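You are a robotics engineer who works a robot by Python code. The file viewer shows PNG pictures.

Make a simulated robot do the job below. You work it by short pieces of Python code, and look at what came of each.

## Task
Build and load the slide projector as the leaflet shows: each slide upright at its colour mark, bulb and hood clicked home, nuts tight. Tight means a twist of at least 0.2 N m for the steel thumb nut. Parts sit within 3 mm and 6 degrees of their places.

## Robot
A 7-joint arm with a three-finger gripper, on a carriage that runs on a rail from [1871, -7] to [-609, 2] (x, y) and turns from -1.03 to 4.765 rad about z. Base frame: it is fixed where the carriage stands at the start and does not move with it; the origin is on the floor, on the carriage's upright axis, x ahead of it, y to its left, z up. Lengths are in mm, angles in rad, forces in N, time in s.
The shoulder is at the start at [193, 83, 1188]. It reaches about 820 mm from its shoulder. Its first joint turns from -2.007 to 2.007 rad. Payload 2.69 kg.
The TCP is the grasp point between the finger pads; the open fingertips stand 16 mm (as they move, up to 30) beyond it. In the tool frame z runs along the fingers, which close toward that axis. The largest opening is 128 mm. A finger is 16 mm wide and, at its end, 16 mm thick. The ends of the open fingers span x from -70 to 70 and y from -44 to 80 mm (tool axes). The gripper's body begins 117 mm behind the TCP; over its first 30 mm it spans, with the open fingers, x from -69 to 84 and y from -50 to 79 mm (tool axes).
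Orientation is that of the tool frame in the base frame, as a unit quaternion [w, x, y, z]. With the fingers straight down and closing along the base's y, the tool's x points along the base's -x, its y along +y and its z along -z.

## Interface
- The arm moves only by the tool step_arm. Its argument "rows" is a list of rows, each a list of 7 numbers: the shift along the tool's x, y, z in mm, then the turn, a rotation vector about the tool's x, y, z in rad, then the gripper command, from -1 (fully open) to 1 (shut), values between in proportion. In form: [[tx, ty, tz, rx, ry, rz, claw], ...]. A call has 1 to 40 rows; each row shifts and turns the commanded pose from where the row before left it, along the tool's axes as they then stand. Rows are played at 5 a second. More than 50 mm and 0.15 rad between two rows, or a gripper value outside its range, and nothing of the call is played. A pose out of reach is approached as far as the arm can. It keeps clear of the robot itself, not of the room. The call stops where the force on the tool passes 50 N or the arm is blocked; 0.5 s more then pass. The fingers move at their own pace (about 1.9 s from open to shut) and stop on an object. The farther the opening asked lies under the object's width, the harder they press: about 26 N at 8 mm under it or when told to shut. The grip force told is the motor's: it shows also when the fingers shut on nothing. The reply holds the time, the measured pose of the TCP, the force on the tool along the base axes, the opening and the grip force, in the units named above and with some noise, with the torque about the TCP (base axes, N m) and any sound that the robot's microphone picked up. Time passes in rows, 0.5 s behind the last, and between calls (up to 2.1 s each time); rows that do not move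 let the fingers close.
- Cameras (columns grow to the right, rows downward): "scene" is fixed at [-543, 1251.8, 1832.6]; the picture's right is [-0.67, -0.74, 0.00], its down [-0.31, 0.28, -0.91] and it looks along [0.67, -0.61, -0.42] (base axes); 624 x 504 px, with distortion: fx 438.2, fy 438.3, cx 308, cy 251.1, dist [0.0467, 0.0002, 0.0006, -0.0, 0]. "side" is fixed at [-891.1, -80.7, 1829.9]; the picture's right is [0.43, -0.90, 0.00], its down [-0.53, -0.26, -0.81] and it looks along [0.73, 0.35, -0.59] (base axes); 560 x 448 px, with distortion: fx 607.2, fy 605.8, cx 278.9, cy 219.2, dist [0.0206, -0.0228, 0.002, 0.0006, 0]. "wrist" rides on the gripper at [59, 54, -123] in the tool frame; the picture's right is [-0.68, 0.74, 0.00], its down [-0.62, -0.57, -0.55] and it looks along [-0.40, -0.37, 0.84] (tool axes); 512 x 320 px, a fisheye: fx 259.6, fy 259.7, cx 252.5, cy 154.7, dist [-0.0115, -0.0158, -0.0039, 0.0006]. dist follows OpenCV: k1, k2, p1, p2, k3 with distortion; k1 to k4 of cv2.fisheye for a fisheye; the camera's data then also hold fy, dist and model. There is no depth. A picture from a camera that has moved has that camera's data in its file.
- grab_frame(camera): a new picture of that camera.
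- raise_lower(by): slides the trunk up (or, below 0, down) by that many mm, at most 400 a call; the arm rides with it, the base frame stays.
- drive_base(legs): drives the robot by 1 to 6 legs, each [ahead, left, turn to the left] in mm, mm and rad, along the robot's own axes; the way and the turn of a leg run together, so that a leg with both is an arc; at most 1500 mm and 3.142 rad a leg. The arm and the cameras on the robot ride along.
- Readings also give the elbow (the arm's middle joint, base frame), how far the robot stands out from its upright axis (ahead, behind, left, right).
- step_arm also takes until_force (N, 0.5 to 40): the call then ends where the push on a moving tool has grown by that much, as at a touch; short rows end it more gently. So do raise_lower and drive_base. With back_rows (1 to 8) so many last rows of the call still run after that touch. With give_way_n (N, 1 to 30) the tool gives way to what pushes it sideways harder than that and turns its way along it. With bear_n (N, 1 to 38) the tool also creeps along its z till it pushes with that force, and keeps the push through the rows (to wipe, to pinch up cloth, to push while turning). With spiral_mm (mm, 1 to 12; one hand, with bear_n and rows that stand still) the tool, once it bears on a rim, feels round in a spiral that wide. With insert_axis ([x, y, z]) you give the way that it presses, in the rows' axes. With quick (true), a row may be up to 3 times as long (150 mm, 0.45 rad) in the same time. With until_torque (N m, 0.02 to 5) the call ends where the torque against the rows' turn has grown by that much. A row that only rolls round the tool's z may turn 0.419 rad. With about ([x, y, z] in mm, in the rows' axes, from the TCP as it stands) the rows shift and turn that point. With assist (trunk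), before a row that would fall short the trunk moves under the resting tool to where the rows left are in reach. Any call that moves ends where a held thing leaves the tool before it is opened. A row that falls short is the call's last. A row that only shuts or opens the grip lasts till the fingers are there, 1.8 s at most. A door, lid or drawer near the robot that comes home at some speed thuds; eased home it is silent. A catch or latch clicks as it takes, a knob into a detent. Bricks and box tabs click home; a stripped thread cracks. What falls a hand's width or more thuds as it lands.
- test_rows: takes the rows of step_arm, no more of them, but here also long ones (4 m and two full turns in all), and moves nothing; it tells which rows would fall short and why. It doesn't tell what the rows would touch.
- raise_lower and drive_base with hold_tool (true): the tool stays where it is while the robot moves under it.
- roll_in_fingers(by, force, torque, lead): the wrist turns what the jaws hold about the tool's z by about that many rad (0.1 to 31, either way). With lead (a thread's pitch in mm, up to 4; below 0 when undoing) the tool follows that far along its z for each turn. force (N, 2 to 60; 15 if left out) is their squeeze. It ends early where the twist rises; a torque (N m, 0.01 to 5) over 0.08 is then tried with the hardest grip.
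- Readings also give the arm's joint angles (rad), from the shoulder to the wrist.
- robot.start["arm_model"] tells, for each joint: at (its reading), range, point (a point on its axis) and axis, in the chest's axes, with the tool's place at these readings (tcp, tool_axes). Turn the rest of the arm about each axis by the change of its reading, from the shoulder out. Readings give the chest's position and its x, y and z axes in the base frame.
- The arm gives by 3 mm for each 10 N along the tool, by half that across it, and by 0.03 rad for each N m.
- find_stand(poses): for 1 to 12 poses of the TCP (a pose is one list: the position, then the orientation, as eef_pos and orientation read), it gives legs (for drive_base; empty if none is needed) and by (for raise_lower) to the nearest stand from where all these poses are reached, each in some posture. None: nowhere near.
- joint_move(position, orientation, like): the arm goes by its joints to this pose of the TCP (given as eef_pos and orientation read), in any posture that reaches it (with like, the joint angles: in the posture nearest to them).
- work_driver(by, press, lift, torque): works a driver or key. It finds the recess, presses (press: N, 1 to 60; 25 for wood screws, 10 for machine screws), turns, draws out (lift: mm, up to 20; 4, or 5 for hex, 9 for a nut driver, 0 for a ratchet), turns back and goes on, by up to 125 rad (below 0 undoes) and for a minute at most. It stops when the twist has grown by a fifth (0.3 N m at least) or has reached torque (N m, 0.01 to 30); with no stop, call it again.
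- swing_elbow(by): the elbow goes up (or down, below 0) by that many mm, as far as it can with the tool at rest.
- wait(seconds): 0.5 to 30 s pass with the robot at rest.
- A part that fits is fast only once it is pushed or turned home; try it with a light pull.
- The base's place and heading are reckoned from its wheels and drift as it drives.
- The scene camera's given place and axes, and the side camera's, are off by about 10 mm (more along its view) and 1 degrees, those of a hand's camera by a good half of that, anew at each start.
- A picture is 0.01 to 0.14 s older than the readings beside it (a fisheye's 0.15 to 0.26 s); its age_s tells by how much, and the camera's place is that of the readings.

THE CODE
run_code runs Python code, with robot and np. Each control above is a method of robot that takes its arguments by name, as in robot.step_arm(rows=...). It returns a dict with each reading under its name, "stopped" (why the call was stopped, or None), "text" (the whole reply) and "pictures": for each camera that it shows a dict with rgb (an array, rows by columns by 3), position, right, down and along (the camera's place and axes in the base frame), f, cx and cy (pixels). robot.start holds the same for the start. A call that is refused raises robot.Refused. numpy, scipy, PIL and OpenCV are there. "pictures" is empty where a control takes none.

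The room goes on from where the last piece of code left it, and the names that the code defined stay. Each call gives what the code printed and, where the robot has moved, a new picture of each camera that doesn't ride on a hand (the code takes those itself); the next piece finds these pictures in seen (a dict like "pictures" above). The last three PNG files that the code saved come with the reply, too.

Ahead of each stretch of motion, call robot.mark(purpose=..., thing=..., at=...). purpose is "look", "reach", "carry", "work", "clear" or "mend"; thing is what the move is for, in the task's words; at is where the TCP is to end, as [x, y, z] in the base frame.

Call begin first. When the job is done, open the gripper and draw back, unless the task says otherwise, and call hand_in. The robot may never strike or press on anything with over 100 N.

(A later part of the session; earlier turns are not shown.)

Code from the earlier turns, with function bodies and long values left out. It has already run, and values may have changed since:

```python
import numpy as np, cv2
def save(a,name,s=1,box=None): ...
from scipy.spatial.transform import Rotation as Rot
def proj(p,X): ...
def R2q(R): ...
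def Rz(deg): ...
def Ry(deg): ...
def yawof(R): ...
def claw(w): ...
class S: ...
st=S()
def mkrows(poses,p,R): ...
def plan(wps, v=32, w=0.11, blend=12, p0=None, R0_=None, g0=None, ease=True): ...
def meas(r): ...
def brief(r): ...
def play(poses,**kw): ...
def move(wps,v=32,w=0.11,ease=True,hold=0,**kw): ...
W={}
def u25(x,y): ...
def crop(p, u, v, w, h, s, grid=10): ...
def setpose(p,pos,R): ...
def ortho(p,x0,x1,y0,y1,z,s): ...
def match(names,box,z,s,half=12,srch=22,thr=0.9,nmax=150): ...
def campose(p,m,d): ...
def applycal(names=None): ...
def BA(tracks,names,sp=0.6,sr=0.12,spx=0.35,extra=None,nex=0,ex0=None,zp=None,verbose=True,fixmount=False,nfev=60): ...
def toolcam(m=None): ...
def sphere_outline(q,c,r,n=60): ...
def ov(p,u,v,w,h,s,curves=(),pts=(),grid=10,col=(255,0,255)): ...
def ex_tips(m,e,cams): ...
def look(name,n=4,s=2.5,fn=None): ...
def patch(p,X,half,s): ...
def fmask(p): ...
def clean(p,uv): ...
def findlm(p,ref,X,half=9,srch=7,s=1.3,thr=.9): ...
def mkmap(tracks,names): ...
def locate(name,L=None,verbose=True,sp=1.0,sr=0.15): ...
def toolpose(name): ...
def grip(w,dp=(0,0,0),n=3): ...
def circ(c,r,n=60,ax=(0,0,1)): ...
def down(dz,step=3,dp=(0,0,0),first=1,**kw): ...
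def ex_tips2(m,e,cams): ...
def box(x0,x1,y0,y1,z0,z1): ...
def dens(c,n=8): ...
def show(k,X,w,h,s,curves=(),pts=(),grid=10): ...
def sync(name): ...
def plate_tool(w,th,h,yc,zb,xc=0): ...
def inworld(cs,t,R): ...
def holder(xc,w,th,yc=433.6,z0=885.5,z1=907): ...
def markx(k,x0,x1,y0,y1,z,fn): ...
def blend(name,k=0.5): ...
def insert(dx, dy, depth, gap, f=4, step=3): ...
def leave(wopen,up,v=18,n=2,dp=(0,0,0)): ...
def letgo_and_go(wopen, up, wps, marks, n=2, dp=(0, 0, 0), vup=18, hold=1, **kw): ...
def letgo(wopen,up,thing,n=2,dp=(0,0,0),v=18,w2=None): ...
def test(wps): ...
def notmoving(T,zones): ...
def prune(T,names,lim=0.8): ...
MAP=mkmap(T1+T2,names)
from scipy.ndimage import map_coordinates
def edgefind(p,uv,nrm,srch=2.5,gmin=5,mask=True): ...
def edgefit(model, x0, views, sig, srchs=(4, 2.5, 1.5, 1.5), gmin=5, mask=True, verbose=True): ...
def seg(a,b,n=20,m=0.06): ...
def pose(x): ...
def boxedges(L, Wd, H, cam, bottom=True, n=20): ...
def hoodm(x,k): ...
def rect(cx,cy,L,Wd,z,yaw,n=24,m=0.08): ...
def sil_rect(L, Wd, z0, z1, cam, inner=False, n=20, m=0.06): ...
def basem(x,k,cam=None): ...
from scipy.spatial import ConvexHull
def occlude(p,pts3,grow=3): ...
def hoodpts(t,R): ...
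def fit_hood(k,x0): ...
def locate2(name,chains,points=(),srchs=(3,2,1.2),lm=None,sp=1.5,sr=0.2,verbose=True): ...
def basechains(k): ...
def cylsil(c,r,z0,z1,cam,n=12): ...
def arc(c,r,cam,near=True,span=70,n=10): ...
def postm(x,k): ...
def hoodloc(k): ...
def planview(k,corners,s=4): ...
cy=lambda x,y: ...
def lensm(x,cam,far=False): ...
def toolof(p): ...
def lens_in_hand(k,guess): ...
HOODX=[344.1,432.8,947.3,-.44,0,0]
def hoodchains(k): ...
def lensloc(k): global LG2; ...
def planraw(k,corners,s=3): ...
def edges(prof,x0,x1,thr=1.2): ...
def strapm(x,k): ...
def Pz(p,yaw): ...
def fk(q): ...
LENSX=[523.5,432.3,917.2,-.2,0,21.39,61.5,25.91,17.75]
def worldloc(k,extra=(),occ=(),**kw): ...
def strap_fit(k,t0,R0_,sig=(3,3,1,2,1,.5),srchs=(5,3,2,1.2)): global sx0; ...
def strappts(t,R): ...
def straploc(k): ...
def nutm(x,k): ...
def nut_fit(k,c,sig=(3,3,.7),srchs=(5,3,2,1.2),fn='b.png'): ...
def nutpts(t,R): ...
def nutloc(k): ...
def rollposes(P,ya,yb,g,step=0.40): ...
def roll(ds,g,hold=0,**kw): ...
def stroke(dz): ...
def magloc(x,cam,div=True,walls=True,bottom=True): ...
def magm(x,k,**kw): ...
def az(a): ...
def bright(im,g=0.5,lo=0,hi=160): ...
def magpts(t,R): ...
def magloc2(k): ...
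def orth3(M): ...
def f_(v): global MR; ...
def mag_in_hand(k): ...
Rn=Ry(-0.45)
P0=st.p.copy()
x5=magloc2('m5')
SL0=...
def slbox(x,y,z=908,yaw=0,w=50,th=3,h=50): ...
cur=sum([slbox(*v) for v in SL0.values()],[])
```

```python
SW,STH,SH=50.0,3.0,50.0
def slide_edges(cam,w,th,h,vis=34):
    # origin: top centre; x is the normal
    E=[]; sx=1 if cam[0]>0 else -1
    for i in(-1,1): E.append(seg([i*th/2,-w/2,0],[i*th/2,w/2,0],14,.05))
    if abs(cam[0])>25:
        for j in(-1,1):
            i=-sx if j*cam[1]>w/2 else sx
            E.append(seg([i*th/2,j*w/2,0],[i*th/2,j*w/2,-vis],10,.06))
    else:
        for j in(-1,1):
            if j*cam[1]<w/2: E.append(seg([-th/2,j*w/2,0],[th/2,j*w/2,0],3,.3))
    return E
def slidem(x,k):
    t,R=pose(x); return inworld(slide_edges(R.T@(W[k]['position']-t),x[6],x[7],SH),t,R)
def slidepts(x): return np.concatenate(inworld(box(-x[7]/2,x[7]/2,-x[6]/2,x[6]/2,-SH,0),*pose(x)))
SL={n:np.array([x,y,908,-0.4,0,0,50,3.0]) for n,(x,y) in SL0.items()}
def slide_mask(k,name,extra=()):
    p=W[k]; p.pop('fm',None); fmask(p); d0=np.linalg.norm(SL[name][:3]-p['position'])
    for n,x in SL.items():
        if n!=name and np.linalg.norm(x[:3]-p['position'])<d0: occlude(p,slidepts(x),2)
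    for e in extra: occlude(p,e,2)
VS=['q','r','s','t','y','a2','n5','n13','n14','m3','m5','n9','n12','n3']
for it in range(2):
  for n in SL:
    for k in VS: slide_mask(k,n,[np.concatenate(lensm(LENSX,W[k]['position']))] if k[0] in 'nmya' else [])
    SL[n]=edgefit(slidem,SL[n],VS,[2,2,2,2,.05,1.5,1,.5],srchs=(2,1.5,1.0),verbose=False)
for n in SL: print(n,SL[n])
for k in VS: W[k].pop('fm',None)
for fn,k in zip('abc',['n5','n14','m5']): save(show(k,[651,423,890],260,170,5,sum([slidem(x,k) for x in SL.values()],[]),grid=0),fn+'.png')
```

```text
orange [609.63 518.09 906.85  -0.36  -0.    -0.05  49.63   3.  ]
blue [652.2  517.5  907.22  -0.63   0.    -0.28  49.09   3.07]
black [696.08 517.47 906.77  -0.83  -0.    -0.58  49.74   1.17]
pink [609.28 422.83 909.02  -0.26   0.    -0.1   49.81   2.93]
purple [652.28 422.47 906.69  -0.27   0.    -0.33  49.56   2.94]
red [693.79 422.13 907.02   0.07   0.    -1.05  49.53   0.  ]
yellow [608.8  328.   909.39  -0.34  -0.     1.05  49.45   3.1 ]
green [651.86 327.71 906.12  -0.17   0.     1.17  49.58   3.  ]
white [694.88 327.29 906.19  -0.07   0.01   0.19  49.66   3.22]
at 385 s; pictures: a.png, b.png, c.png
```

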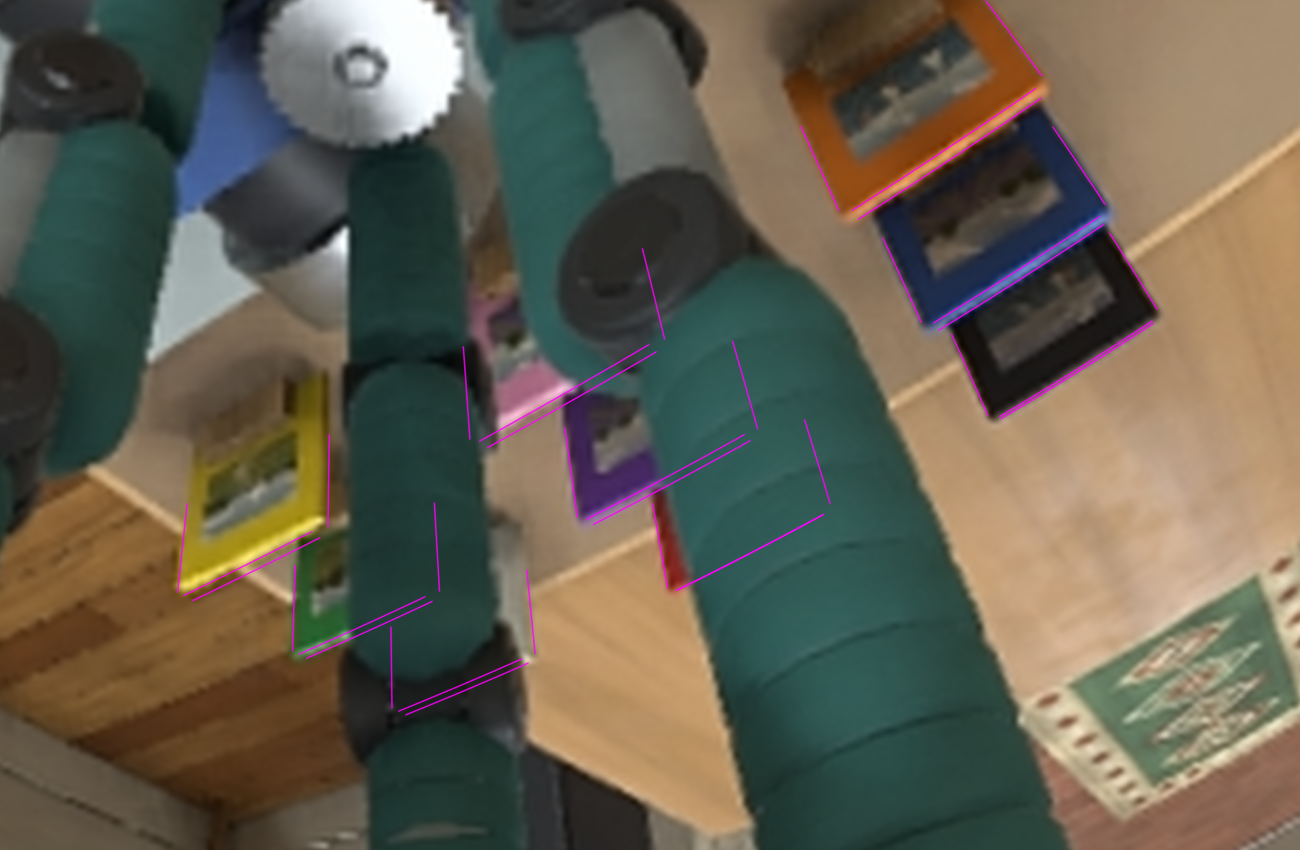

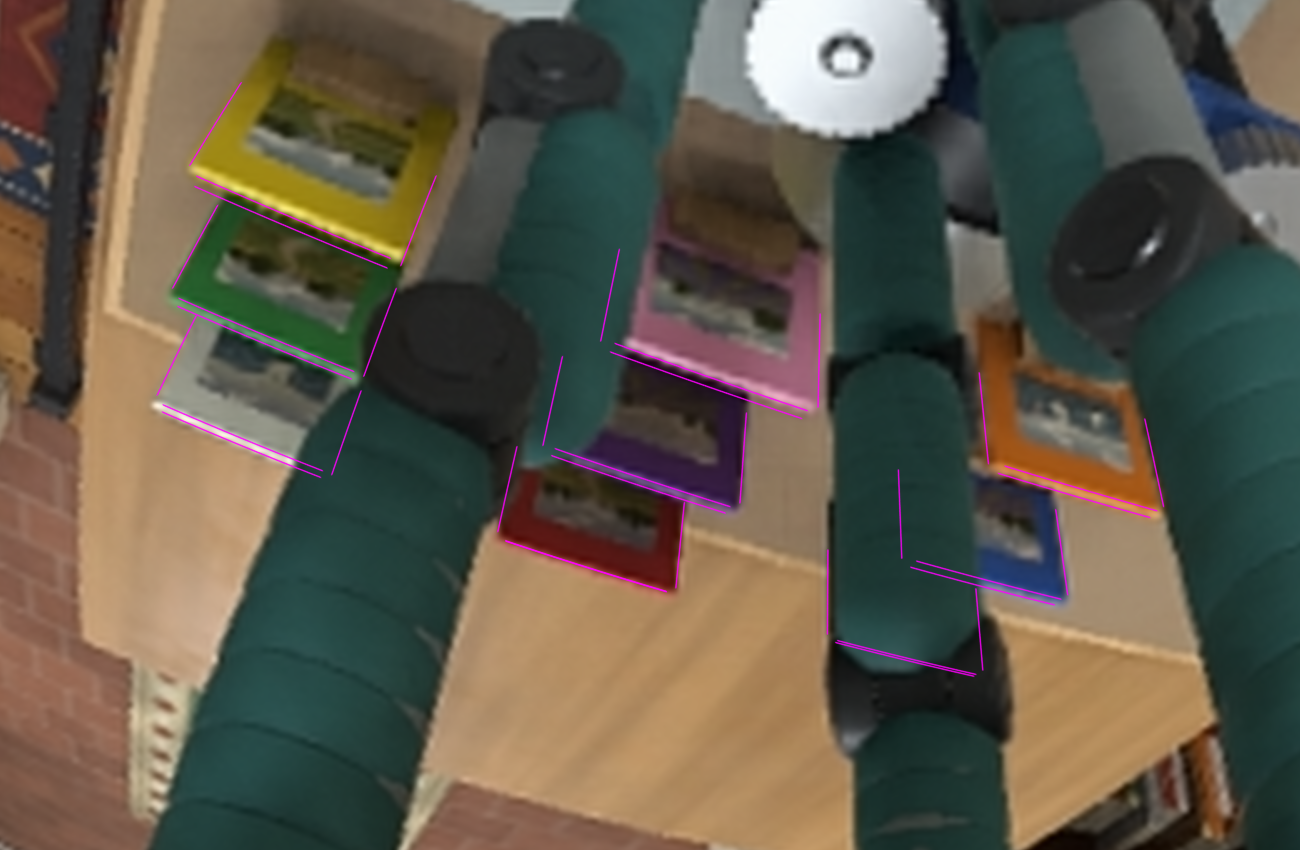

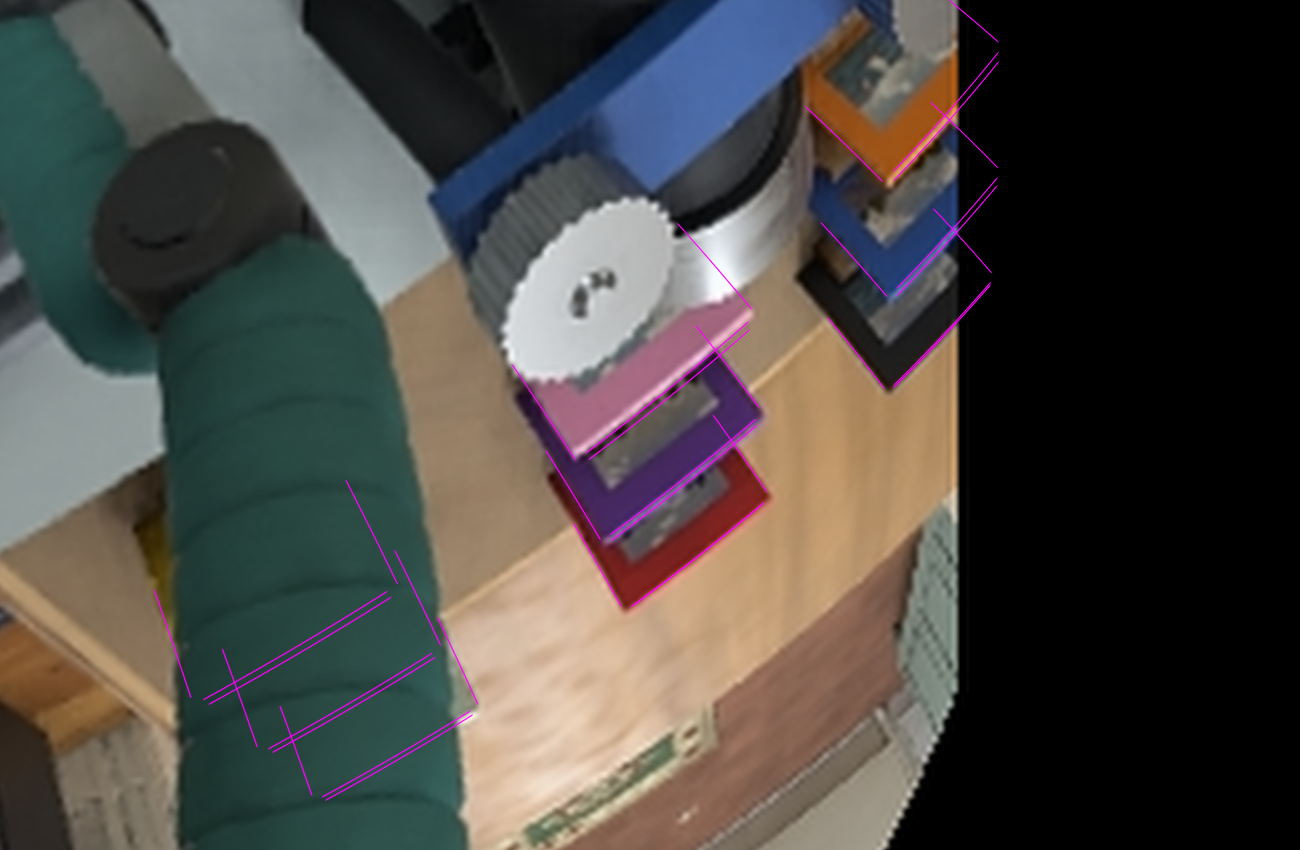

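```python
SW=49.6; SH=49.6
for n,(i,j) in {'orange':(0,0),'blue':(1,0),'black':(2,0),'pink':(0,1),'purple':(1,1),'red':(2,1),'yellow':(0,2),'green':(1,2),'white':(2,2)}.items():
    c=np.array([609.7,518.0,906.7])+Rz(-0.4)@np.array([42.8*i,-95.1*j,0]); SL[n]=np.array([*c,-0.4,0,0,SW,3.0]); print(n,c)
PSI=89.6; SOFF=np.array([0,3.17,17.8])
def pickpos(n): return SL[n][:3]-Ry(PSI)@SOFF
PB=pickpos('black'); print(PB)
P0=st.p+[0.1,0.2,-0.5]
wps=[(P0+[0,0,45],None,claw(95),20),([442,313,998],Ry(8),claw(85)),([570,390,1005],Ry(55),claw(45)),(PB+[0,0,52],Ry(PSI),claw(26)),(PB+[0,0,20],Ry(PSI),claw(26),18)]
test(wps+[(PB,Ry(PSI)),(PB+[0,0,70],Ry(PSI)),([565,352,1022],Ry(PSI)),([436.2,322,1022],Ry(PSI)),([436.2,322,956],Ry(PSI))])
test([([442,313,998],Ry(8)),([486,322,1020],Ry(PSI)),([486,322,956],Ry(PSI)),([486,322,1020],Ry(PSI)),([386,322,1022],Ry(PSI)),([386,322,956],Ry(PSI))])
```

```text
orange [609.7 518.  906.7]
blue [652.5 517.7 906.7]
black [695.3 517.4 906.7]
pink [609.04 422.9  906.7 ]
purple [651.84 422.6  906.7 ]
red [694.63 422.3  906.7 ]
yellow [608.37 327.8  906.7 ]
green [651.17 327.51 906.7 ]
white [693.97 327.21 906.7 ]
[698.47 517.38 924.5 ]
every row is in reach
every row is in reach
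at 385 s; pictures: scene, side
```

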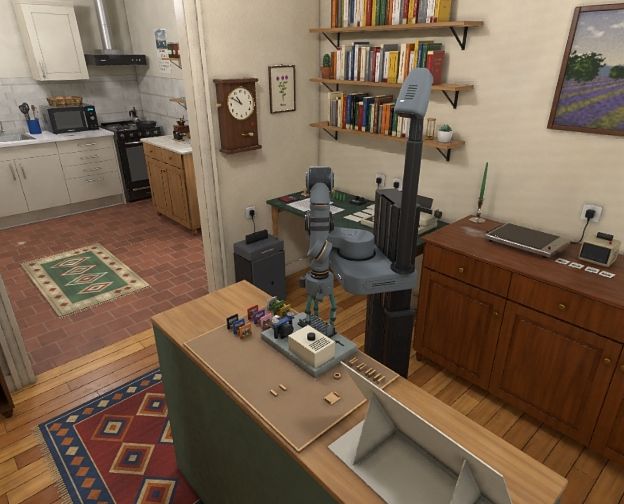

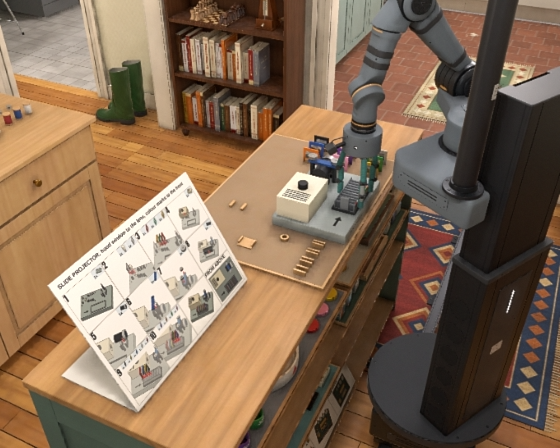

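```python
st.p=st.p+[0,0,0.7]; P0=st.p+[0.1,0.2,-0.5]
robot.mark(purpose='clear',thing='magazine',at=list(map(float,P0+[0,0,45])))
r=play([(P0,st.R,claw(81)),(P0,st.R,claw(95)),(P0,st.R,claw(95))]+plan([(P0+[0,0,50],None,claw(95),20)],p0=P0,g0=claw(95)))
look('m6',fn='c.png')
robot.mark(purpose='reach',thing='black slide',at=list(map(float,PB)))
r=move([([446,316,1000],Ry(8),claw(85)),([570,390,1005],Ry(55),claw(45)),(PB+[0,0,52],Ry(PSI),claw(26)),(PB+[0,0,20],Ry(PSI),claw(26),18)],v=34,w=0.13,hold=2)
look('k1',fn='a.png'); locate('k1')
def slide_fit(k,n,sig=(2,2,.7,1.5,.05,1),srchs=(4,2.5,1.5,1.0),fn='b.png',x0=None):
    slide_mask(k,n); x=edgefit(slidem,SL[n] if x0 is None else x0,[k],list(sig)+[.01,.01],srchs=srchs); t,R=toolpose(k); W[k].pop('fm',None)
    print('slide top in tool',R.T@(x[:3]-t),'yaw rel',x[3]+90-yawof(R))
    if fn: save(show(k,x[:3]-[0,0,15],130,130,7,slidem(x,k),grid=0),fn)
    return x
xs=slide_fit('k1','black')
```

```text
t 386.9 p [433.  311.  976.4] err [-1.65  0.42  1.83] yaw -0.2 rerr(deg) [ 0.11 -0.23  0.22] F [-0.1, 0.5, 0.0] T [-0.01, -0.04, 0.02] w 94.3 gf 0.1 | stopped: None
   >> joints allow a turn about the tool's z of: [0.873, -5.236]
t 390.8 p [696.2 516.9 945.3] err [-2.27 -0.48  0.8 ] yaw 89.7 rerr(deg) [-0.08 -0.08  0.08] F [0.1, -0.1, 0.0] T [0.01, 0.01, -0.02] w 26.0 gf 0.2 | stopped: None
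   >> mean force: [0.23, 0.27, -0.37]
   >> joints allow a turn about the tool's z of: [3.316, -2.618]
locate k1 6 med px 1.94 d [ 1.23 -0.85  0.9  -0.04 -0.05  0.  ] sd [0.33 0.34 0.89] 
   TCP [698.29 517.56 944.42] -cmd [-0.18  0.18 -0.08] rot-cmd [-0.05 -0.07  0.14]
fit [696.49 518.24 906.75  -0.58   0.     0.16  49.6    3.  ] n 19 med 0.15 
  sd [0.31 0.36 0.69 0.67 0.05 0.91 0.01 0.01]
slide top in tool [-0.71  1.85 37.66] yaw rel -0.32521208003970514
at 391 s; pictures: scene, side, c.png, a.png, b.png
```

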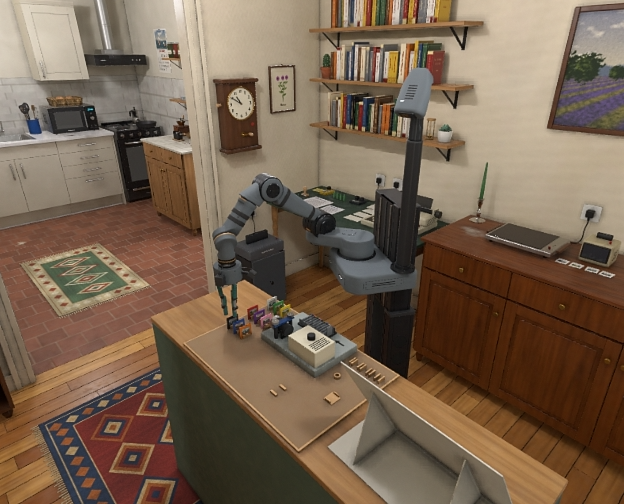

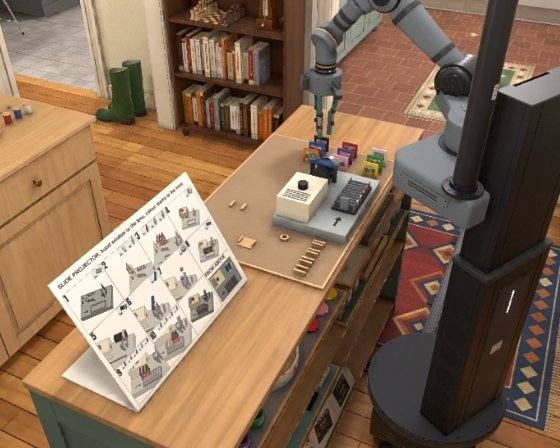

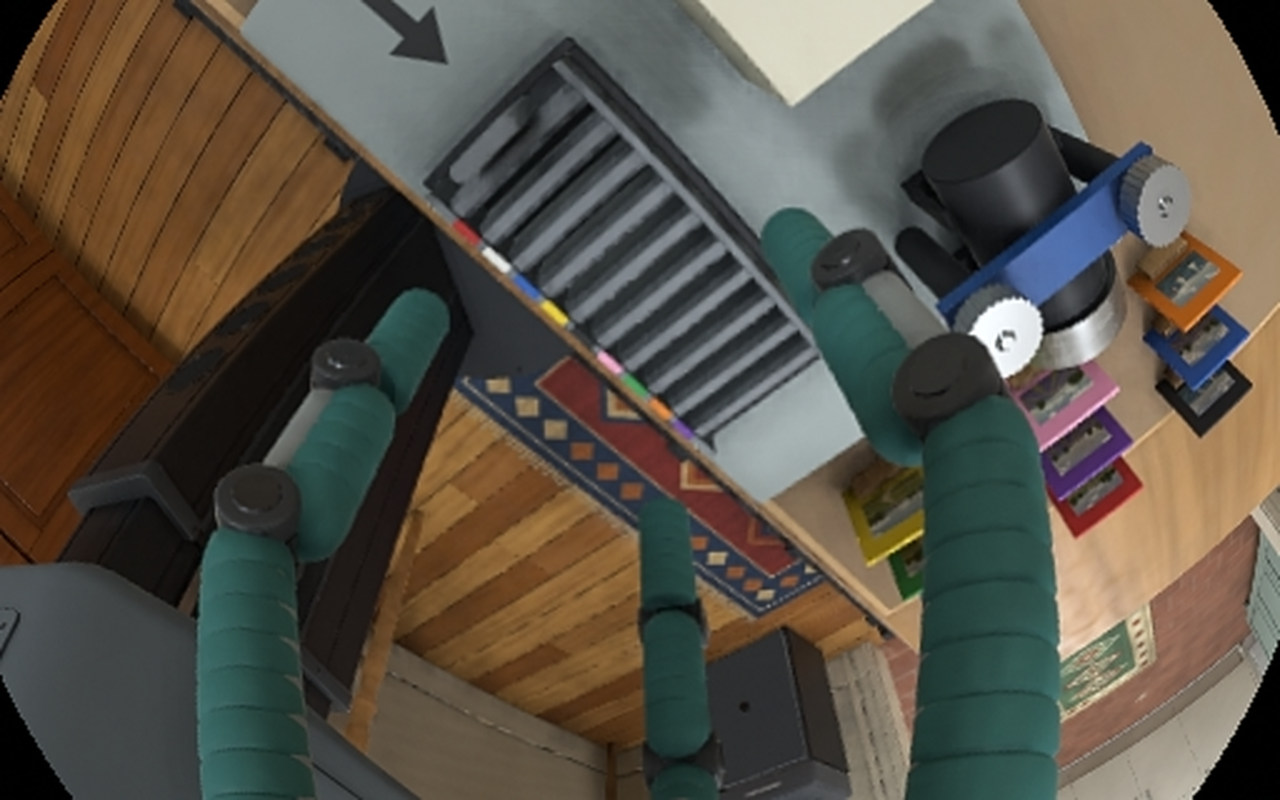

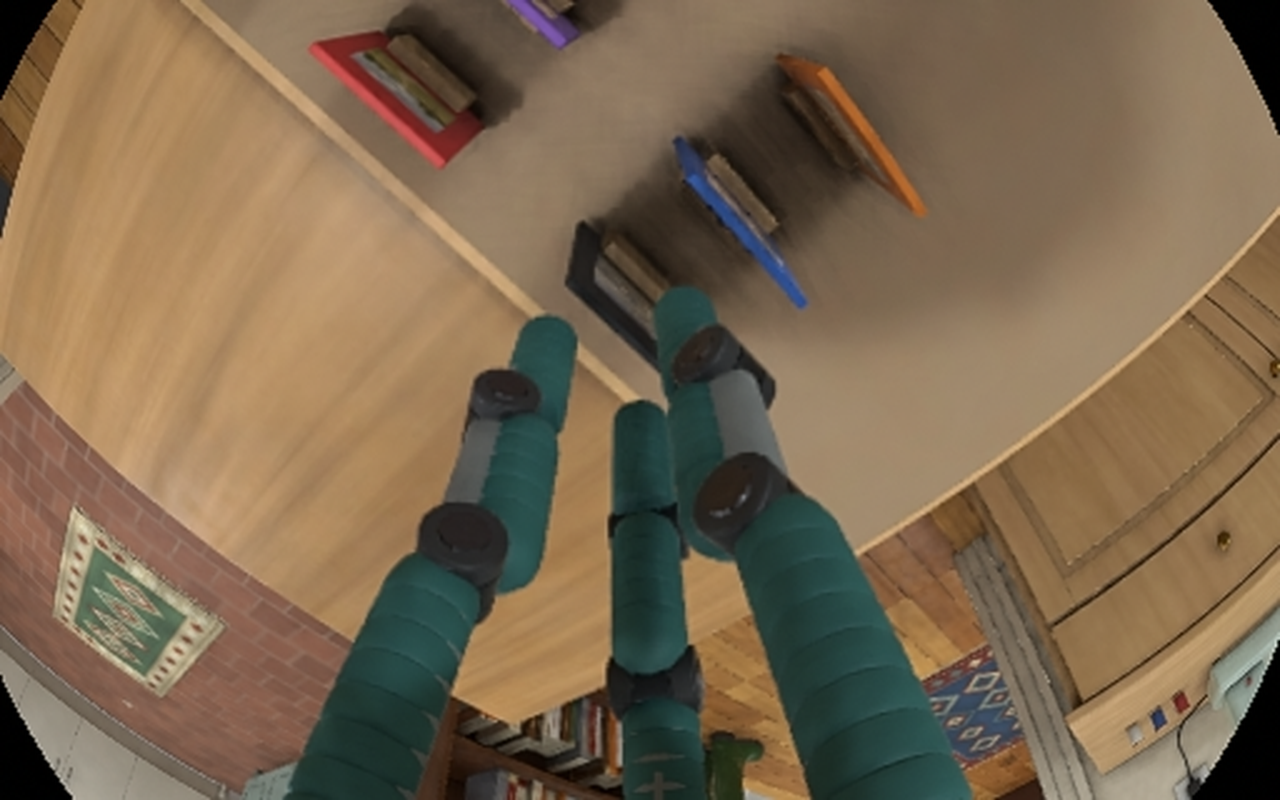

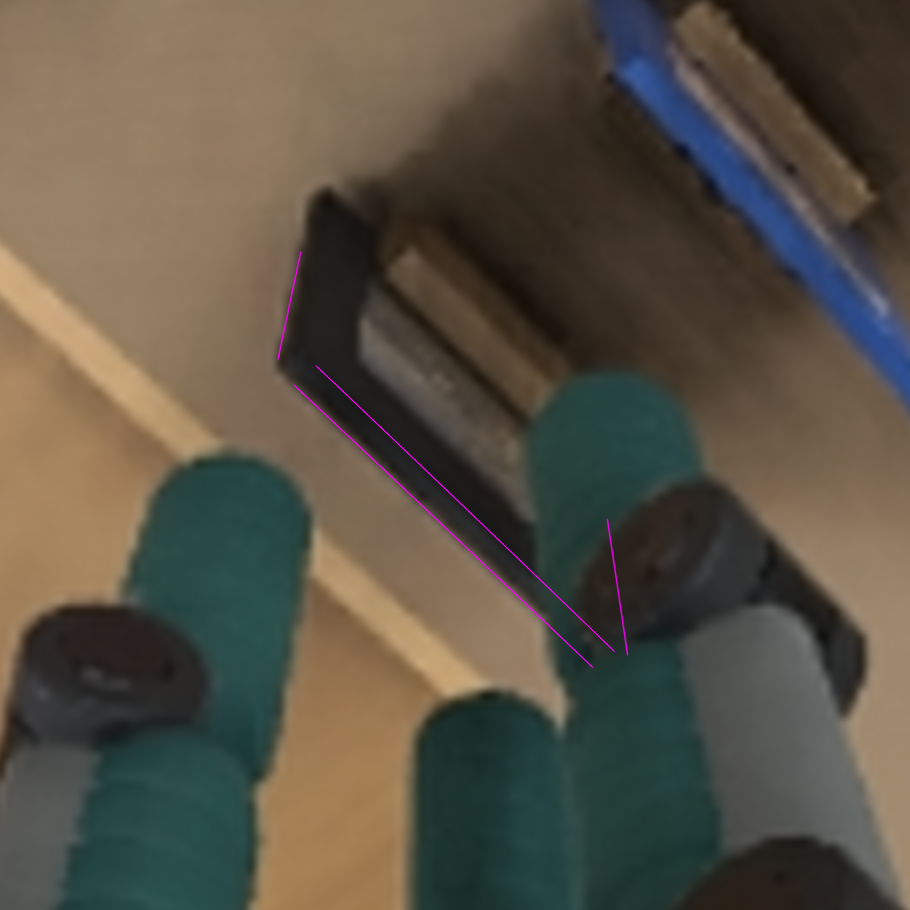

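```python
LEFT=list(SL.keys())
def hullmask(p,pts,grow=2):
    uv=proj(p,pts); m=np.zeros((320,512),np.uint8)
    if np.abs(uv).max()<3000: cv2.fillConvexPoly(m,np.round(uv[ConvexHull(uv).vertices]).astype(np.int32),1)
    return cv2.dilate(m,np.ones((2*grow+1,2*grow+1))) if grow else m
def visible(p,chains,m):
    out=[]
    for c in chains:
        uv=proj(p,c); v=(map_coordinates(m,[uv[:,1],uv[:,0]],order=0,mode='nearest')==0)&(uv[:,0]>2)&(uv[:,0]<509)&(uv[:,1]>2)&(uv[:,1]<317)&((c-p['position'])@p['along']>0)
        if v.sum()>2: out.append(c[v])
    return out
def slidechains(k,names,S=None):
    S=S or SL; p=W[k]; ch=[]; m=np.zeros((320,512),np.uint8)
    for n in sorted(names,key=lambda n:abs(S[n][0]-p['position'][0])):
        if (S[n][:3]-p['position'])@p['along']<20: continue
        ch+=visible(p,slidem(S[n],k),m); m|=hullmask(p,slidepts(S[n]))
    return ch
def standloc(k,n,fn='b.png'):
    p=W[k]; p.pop('fm',None); ch=slidechains(k,LEFT); t,R=locate2(k,ch,srchs=(4,3,2,1.2),lm=MAP)
    print('slide',n,'top in tool',R.T@(SL[n][:3]-t),'to go',pickpos(n)-t)
    if fn: save(show(k,SL[n][:3],330,260,3,ch,grid=0),fn)
    return t,R
W['k1'].pop('d'); applycal(['k1']); t,R=standloc('k1','black')
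xs=slide_fit('k1','black',fn='a.png',srchs=(2,1.2))
t6,R6=worldloc('m6',occ=[magpts(*pose(x5))],srchs=(4,3,2,1.2),lm=MAP); W['m6'].pop('fm',None)
MG2=edgefit(magm,x5,['m6'],[1,1,.5,1,.1,.1]+[.01]*8,srchs=(2,1.2,1.0))
```

```text
locate2 k1 122 3 med 0.13 d [ 0.86 -1.45 -0.99 -0.   -0.07 -0.17] sd [0.15 0.2  0.29 0.16 0.17 0.07] 
   TCP [697.92 516.96 942.54] -cmd [-0.54 -0.42 -1.96] rot-cmd [-0.02 -0.09 -0.03]
slide black top in tool [-0.43  2.69 35.83] to go [  0.54   0.42 -18.04]
fit [695.41 517.17 906.68  -0.84   0.     0.08  49.6    3.  ] n 24 med 0.11 
  sd [0.3  0.34 0.69 0.65 0.05 0.86 0.01 0.01]
slide top in tool [-0.2   2.57 35.86] yaw rel -0.4146234126782957
locate2 m6 115 58 med 0.13 d [-1.06 -1.06 -3.68  0.06 -0.02  0.09] sd [0.13 0.08 0.17 0.03 0.03 0.02] 
   TCP [434.41 311.4  971.41] -cmd [-0.24  0.82 -3.16] rot-cmd [ 0.12 -0.14  0.28]
fit [432.95 322.42 912.04  -0.31  -0.28  -0.32 134.03  57.27  25.82   2.91  12.47   4.18   1.06   0.14] n 130 med 0.10 
  sd [0.12 0.11 0.32 0.13 0.1  0.1  0.01 0.01 0.01 0.01 0.01 0.01 0.01 0.01]
at 391 s; pictures: b.png, a.png
```

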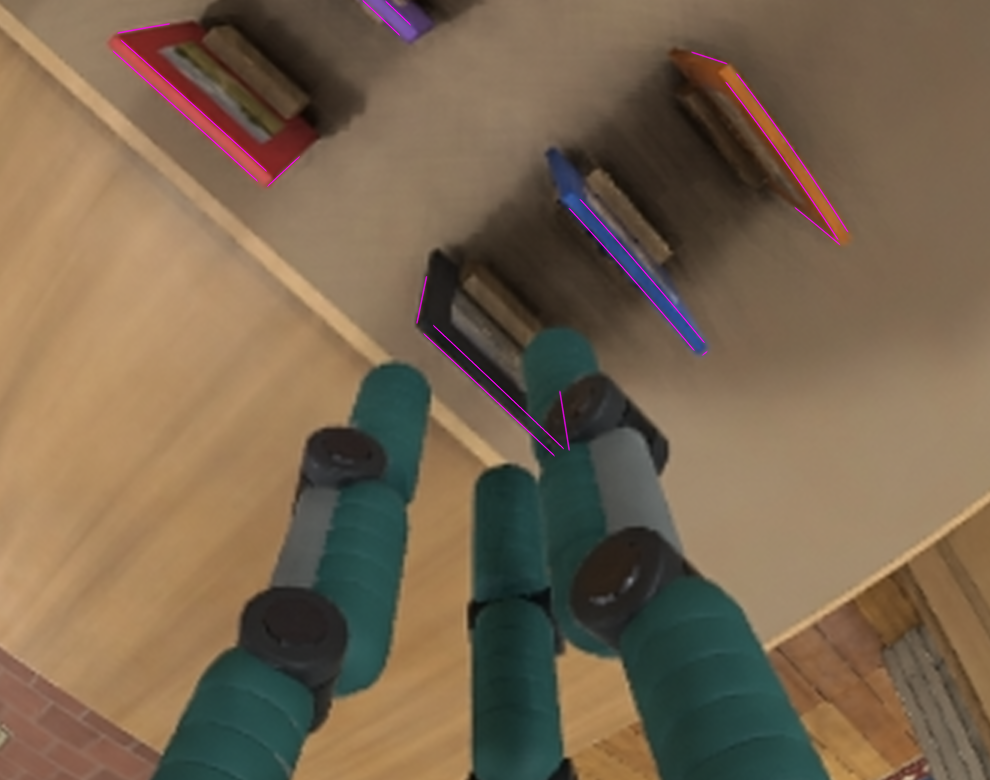

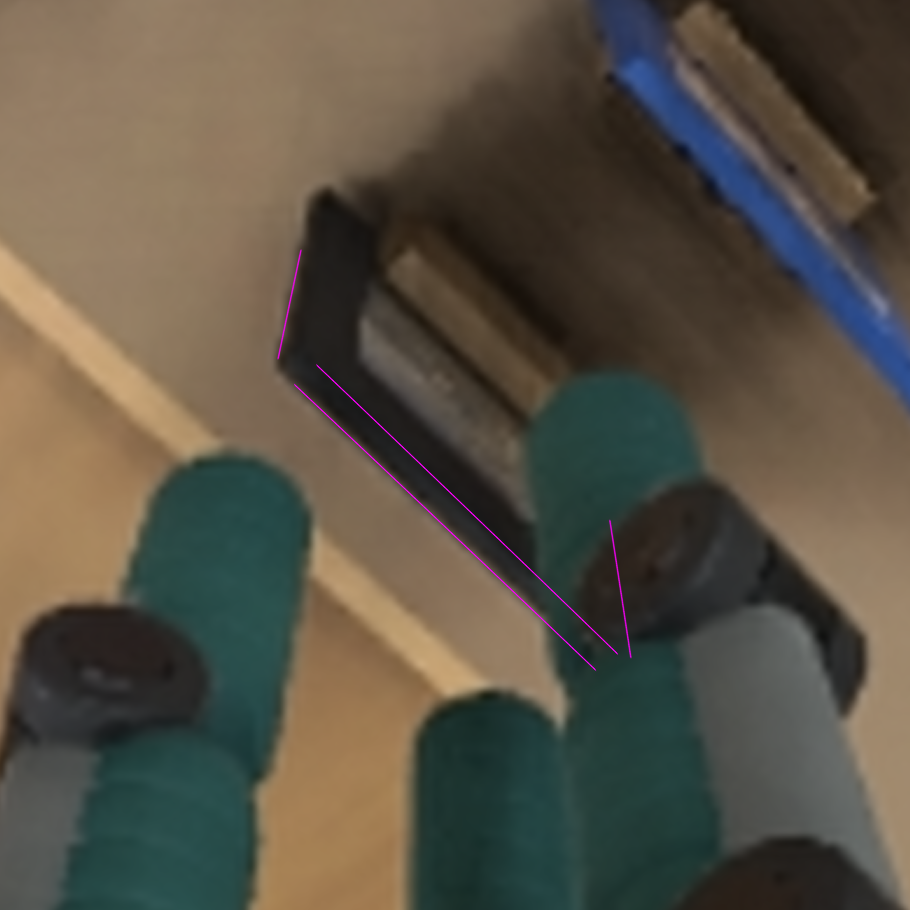

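```python
sync('k1')
def take(n,k,gain=0.85):
    t,R=toolpose(k); d=pickpos(n)-t; d[:2]*=gain; P1=st.p+d
    ps=plan([(P1,Ry(PSI),claw(22),10)])+[(P1,Ry(PSI),claw(0))]*3
    return play(ps)
r=take('black','k1')
look('k2',fn='a.png'); t,R=standloc('k2','black')
```

```text
t 393.1 p [696.8 517.4 928.3] err [-1.59  0.08  3.8 ] yaw 89.7 rerr(deg) [-0.16  0.    0.08] F [0.0, 0.1, -0.7] T [0.0, 0.02, 0.02] w 9.3 gf 26.2 | stopped: None
   >> mean force: [0.32, 0.15, 0.06]
   >> joints allow a turn about the tool's z of: [3.316, -2.618]
locate2 k2 101 2 med 0.16 d [-0.35 -1.24 -0.25  0.02 -0.06 -0.11] sd [0.11 0.15 0.28 0.16 0.18 0.07] 
   TCP [698.71 517.12 926.05] -cmd [ 0.32 -0.2   1.55] rot-cmd [-0.06 -0.02 -0.08]
slide black top in tool [-0.28  3.42 19.34] to go [-0.24  0.26 -1.55]
at 393 s; pictures: scene, side, a.png, b.png
```

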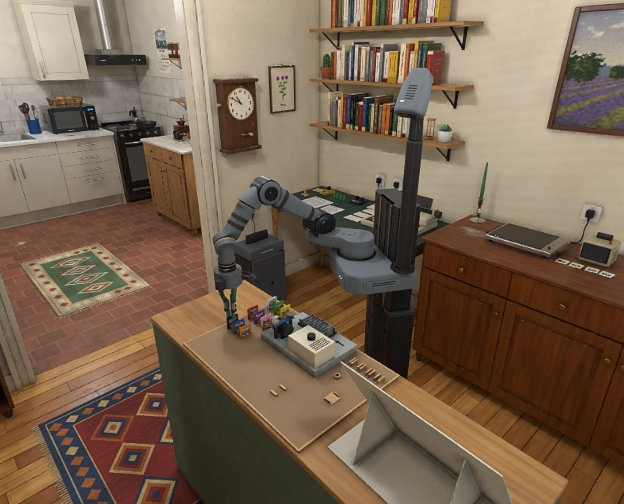

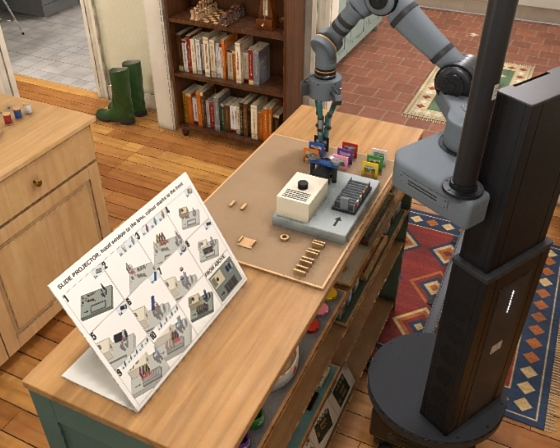

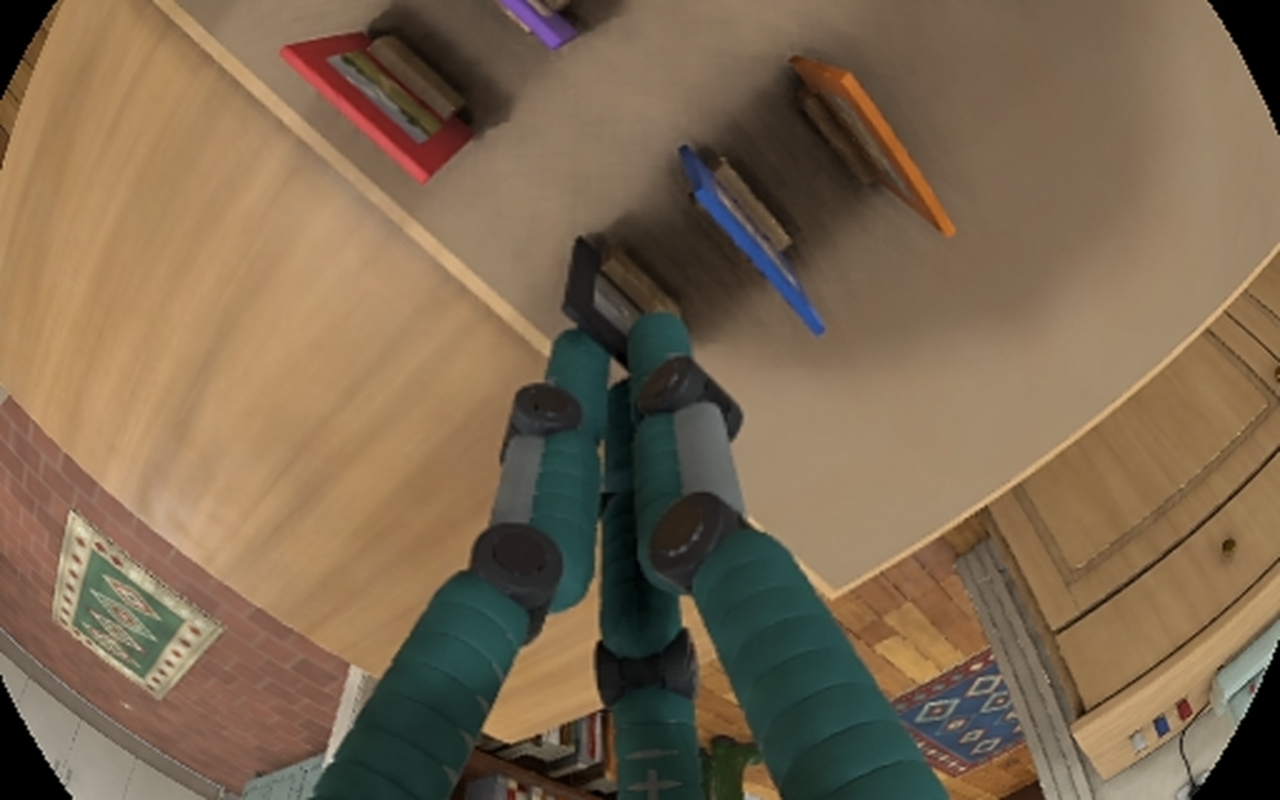

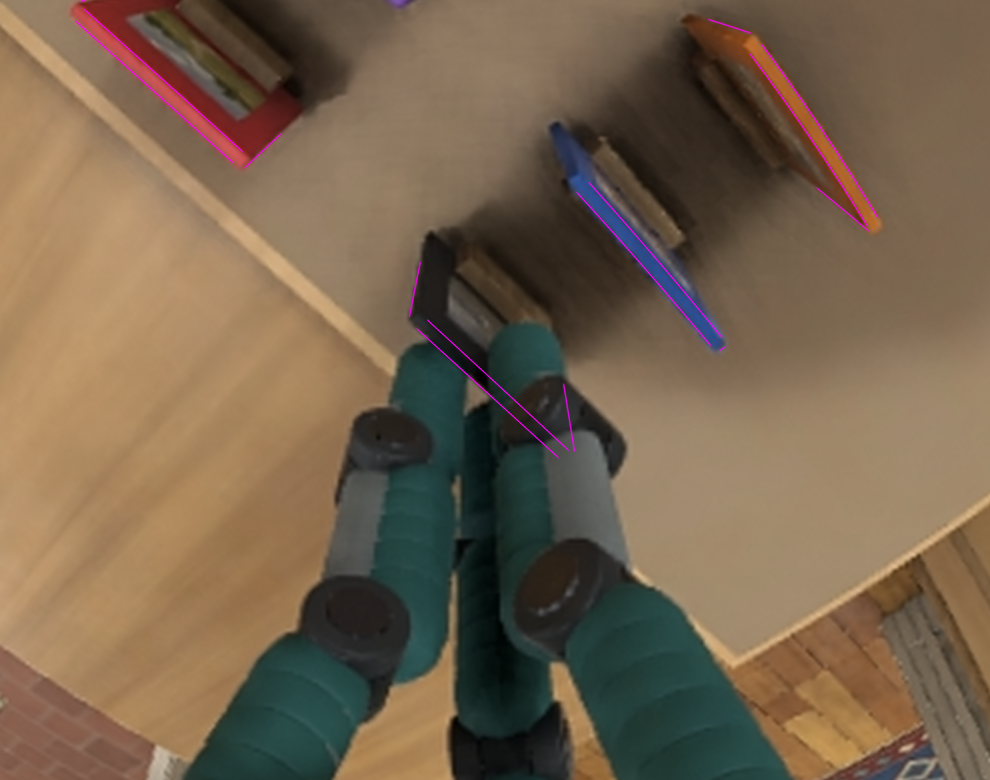

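```python
ORDER=['red','white','blue','yellow','black','pink','green','orange','purple']
MGW=MG2.copy(); MGW[2]=913.0; MGW[3]=-0.4; MGW[4:6]=0
def slotc(n,x=None):
    x=MGW if x is None else x; t,R=pose(x); return t+R@np.array([(ORDER.index(n)-4)*x[10]+x[13],0,0])
HELD={}; IN={}
def held_from(k,n):
    t,R=toolpose(k); v=R.T@(SL[n][:3]-t); v[1]=3.17; HELD[n]=v; return v
def carry(n,zc=1022,gap=4.5):
    v=HELD[n]; s=slotc(n); H=s+[0,0,gap+SH]-Ry(PSI)@v; P0=st.p.copy()
    robot.mark(purpose='carry',thing=n+' slide',at=list(map(float,H-[0,0,gap+(22 if n in('black','purple') else 11)])))
    wps=[(P0+[0,0,26],None,None,13),(P0+[-4,-2 if P0[1]>340 else 0,68],None,None,24)]
    if P0[1]>400: wps.append(([560,352,zc],None,None))
    else: wps.append(([545,326,zc],None,None))
    wps+=[([H[0]+3,H[1],zc],None,None),([H[0],H[1],zc-9],None,None,16),(H,None,None,13)]
    return move(wps,v=32,hold=2)
v=held_from('k2','black'); print(v)
st.p=st.p+[0.2,0,1.0]
LEFT.remove('black')
r=carry('black'); look('k3',fn='a.png')
```

```text
[-0.28  3.17 19.34]
t 397.6 p [435.4 320.3 987.9] err [-0.86 -1.82  1.46] yaw 89.7 rerr(deg) [-0.08 -0.08  0.08] F [0.0, 0.9, -0.6] T [0.01, 0.02, 0.0] w 9.3 gf 25.7 | stopped: None
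   >> mean force: [-0.02, 0.16, 0.0]
   >> joints allow a turn about the tool's z of: [2.443, -3.665]
at 398 s; pictures: scene, side, a.png
```

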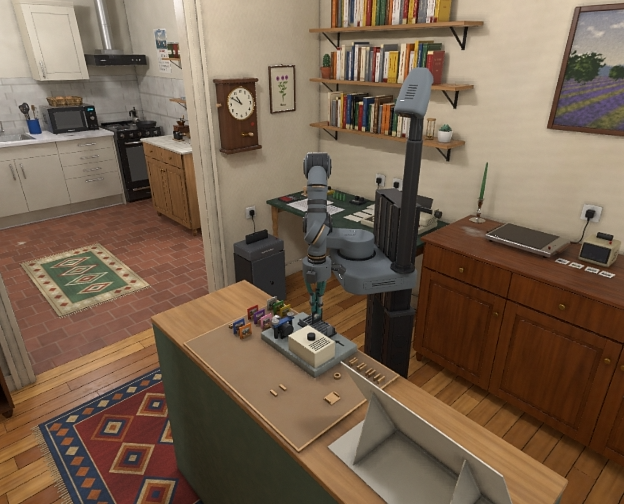

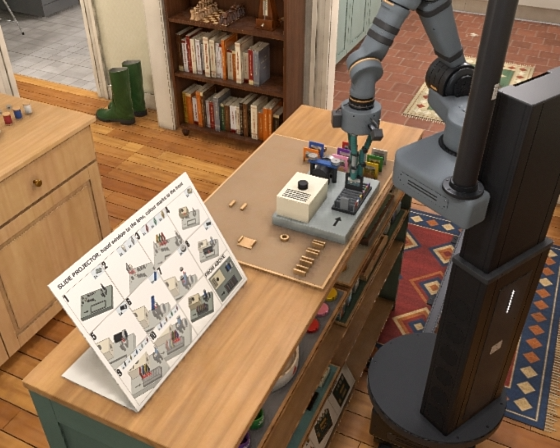

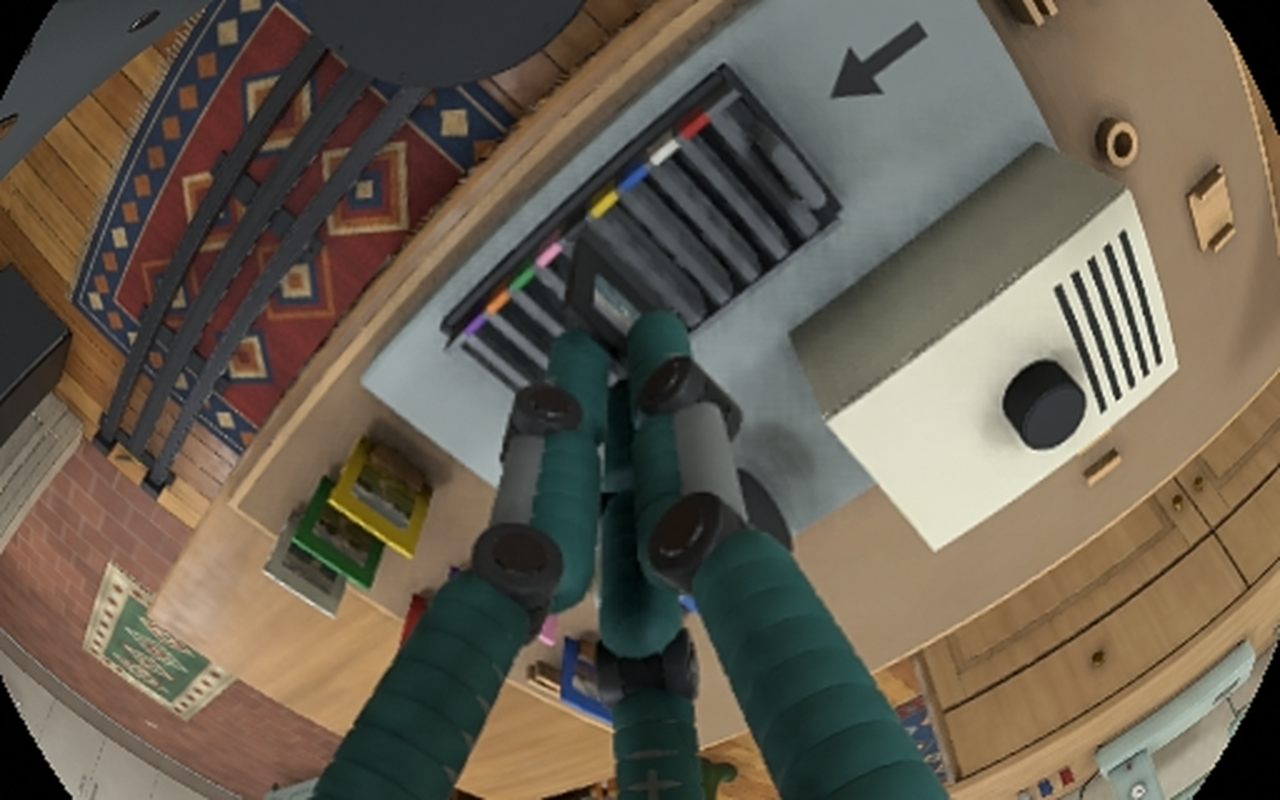

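```python
FPOLY=np.array([(546,345),(575,323),(605,338),(626,336),(638,310),(684,310),(697,352),(747,403),(750,518),(795,548),(958,800),(302,800),(440,583),(467,560),(495,450),(507,388),(544,376)])/2.5
FM=np.zeros((320,512),np.uint8); cv2.fillPoly(FM,[np.round(FPOLY).astype(np.int32)],1)
def handmask(p):
    p.pop('fm',None); m=FM.copy(); yy,xx=np.mgrid[:320,:512]; m[np.hypot(xx-p['cx'],yy-p['cy'])>248]=1; p['fm']=m; return m
def held_world(k,n,v=None):
    t,R=toolpose(k); c=t+R@(HELD[n] if v is None else v); Rs=R@Ry(90).T
    yw=np.degrees(np.arctan2(Rs[1,0],Rs[0,0])); return np.array([*c,yw,*Rot.from_matrix(Rs@Rz(yw).T).as_rotvec(degrees=True)[:2],SW,3.0])
def magchains(k,x=None):
    x=MGW if x is None else x; t,R=pose(x); cam=R.T@(W[k]['position']-t); L,Wd,H,tw,pit,dt,dz,dx0=x[6:14]; E=[]
    E+=[seg([-L/2,Wd/2,0],[L/2,Wd/2,0],30,.02),seg([-L/2,Wd/2-tw,0],[L/2,Wd/2-tw,0],30,.02)]
    for n in range(1,10):
        for s in(-1,1):
            xx=dx0+(n-4.5)*pit+s*dt/2; E.append(seg([xx,-Wd/2+tw,-dz],[xx,Wd/2-tw,-dz],9,.12))
    return inworld(E,t,R)
def slotloc(k,n,fn='b.png'):
    p=W[k]; m=handmask(p); m|=hullmask(p,slidepts(held_world(k,n)),2)
    for q in IN: m|=hullmask(p,slidepts(IN[q]),2)
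    mm=hullmask(p,np.concatenate(inworld(box(-67,67,-28.6,28.6,-19,0),*pose(MGW))),1)
    hid=hullmask(p,np.concatenate(lensm(LENSX,p['position'])),2)|hullmask(p,hoodpts(*pose(HOODX)),2)
    ch=visible(p,basechains(k),m|mm|hid)+visible(p,hoodchains(k),m)+visible(p,slidechains(k,LEFT),m)
    t,R=locate2(k,ch,srchs=(4,3,2,1.2),lm=MAP)
    x=edgefit(lambda x,k:magchains(k,x),MGW,[k],[.6,.6,.25,.3,.01,.01]+[.01]*8,srchs=(1.5,1.0))
    h=held_world(k,n); th,Rh=pose(h); b=th-Rh[:,2]*SH; d=slotc(n,x)-b
    print('slide bottom',b,'to slot top',d,'yaw err %.2f'%(x[3]-h[3]),'lean',h[4:6])
    p['ch']=ch; p['mg']=x
    if fn: save(bright(show(k,slotc(n),170,140,6,magchains(k,x)+ch+inworld(box(-1.5,1.5,-SW/2,SW/2,-SH,0),th,Rh),grid=0),0.7,5,200),fn)
    return d,x
d,xm=slotloc('k3','black')
save(bright(show('k3',slotc('black'),170,140,6,grid=0),0.6,5,200),'c.png')
```

```text
locate2 k3 244 108 med 0.16 d [-1.25  0.08  0.07  0.02 -0.01  0.22] sd [0.1  0.09 0.11 0.02 0.02 0.02] 
   TCP [436.18 321.03 986.65] -cmd [-0.08 -1.09  0.2 ] rot-cmd [-0.08  0.04  0.17]
fit [432.72 322.68 912.95  -0.41   0.     0.   134.03  57.27  25.82   2.91  12.47   4.18   1.06   0.14] n 96 med 0.09 
  sd [0.09 0.2  0.22 0.19 0.01 0.01 0.01 0.01 0.01 0.01 0.01 0.01 0.01 0.01]
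slide bottom [432.97 321.23 917.71] to slot top [-0.1   1.45 -4.76] yaw err -0.18 lean [-0.08  0.04]
at 398 s; pictures: b.png, c.png
```

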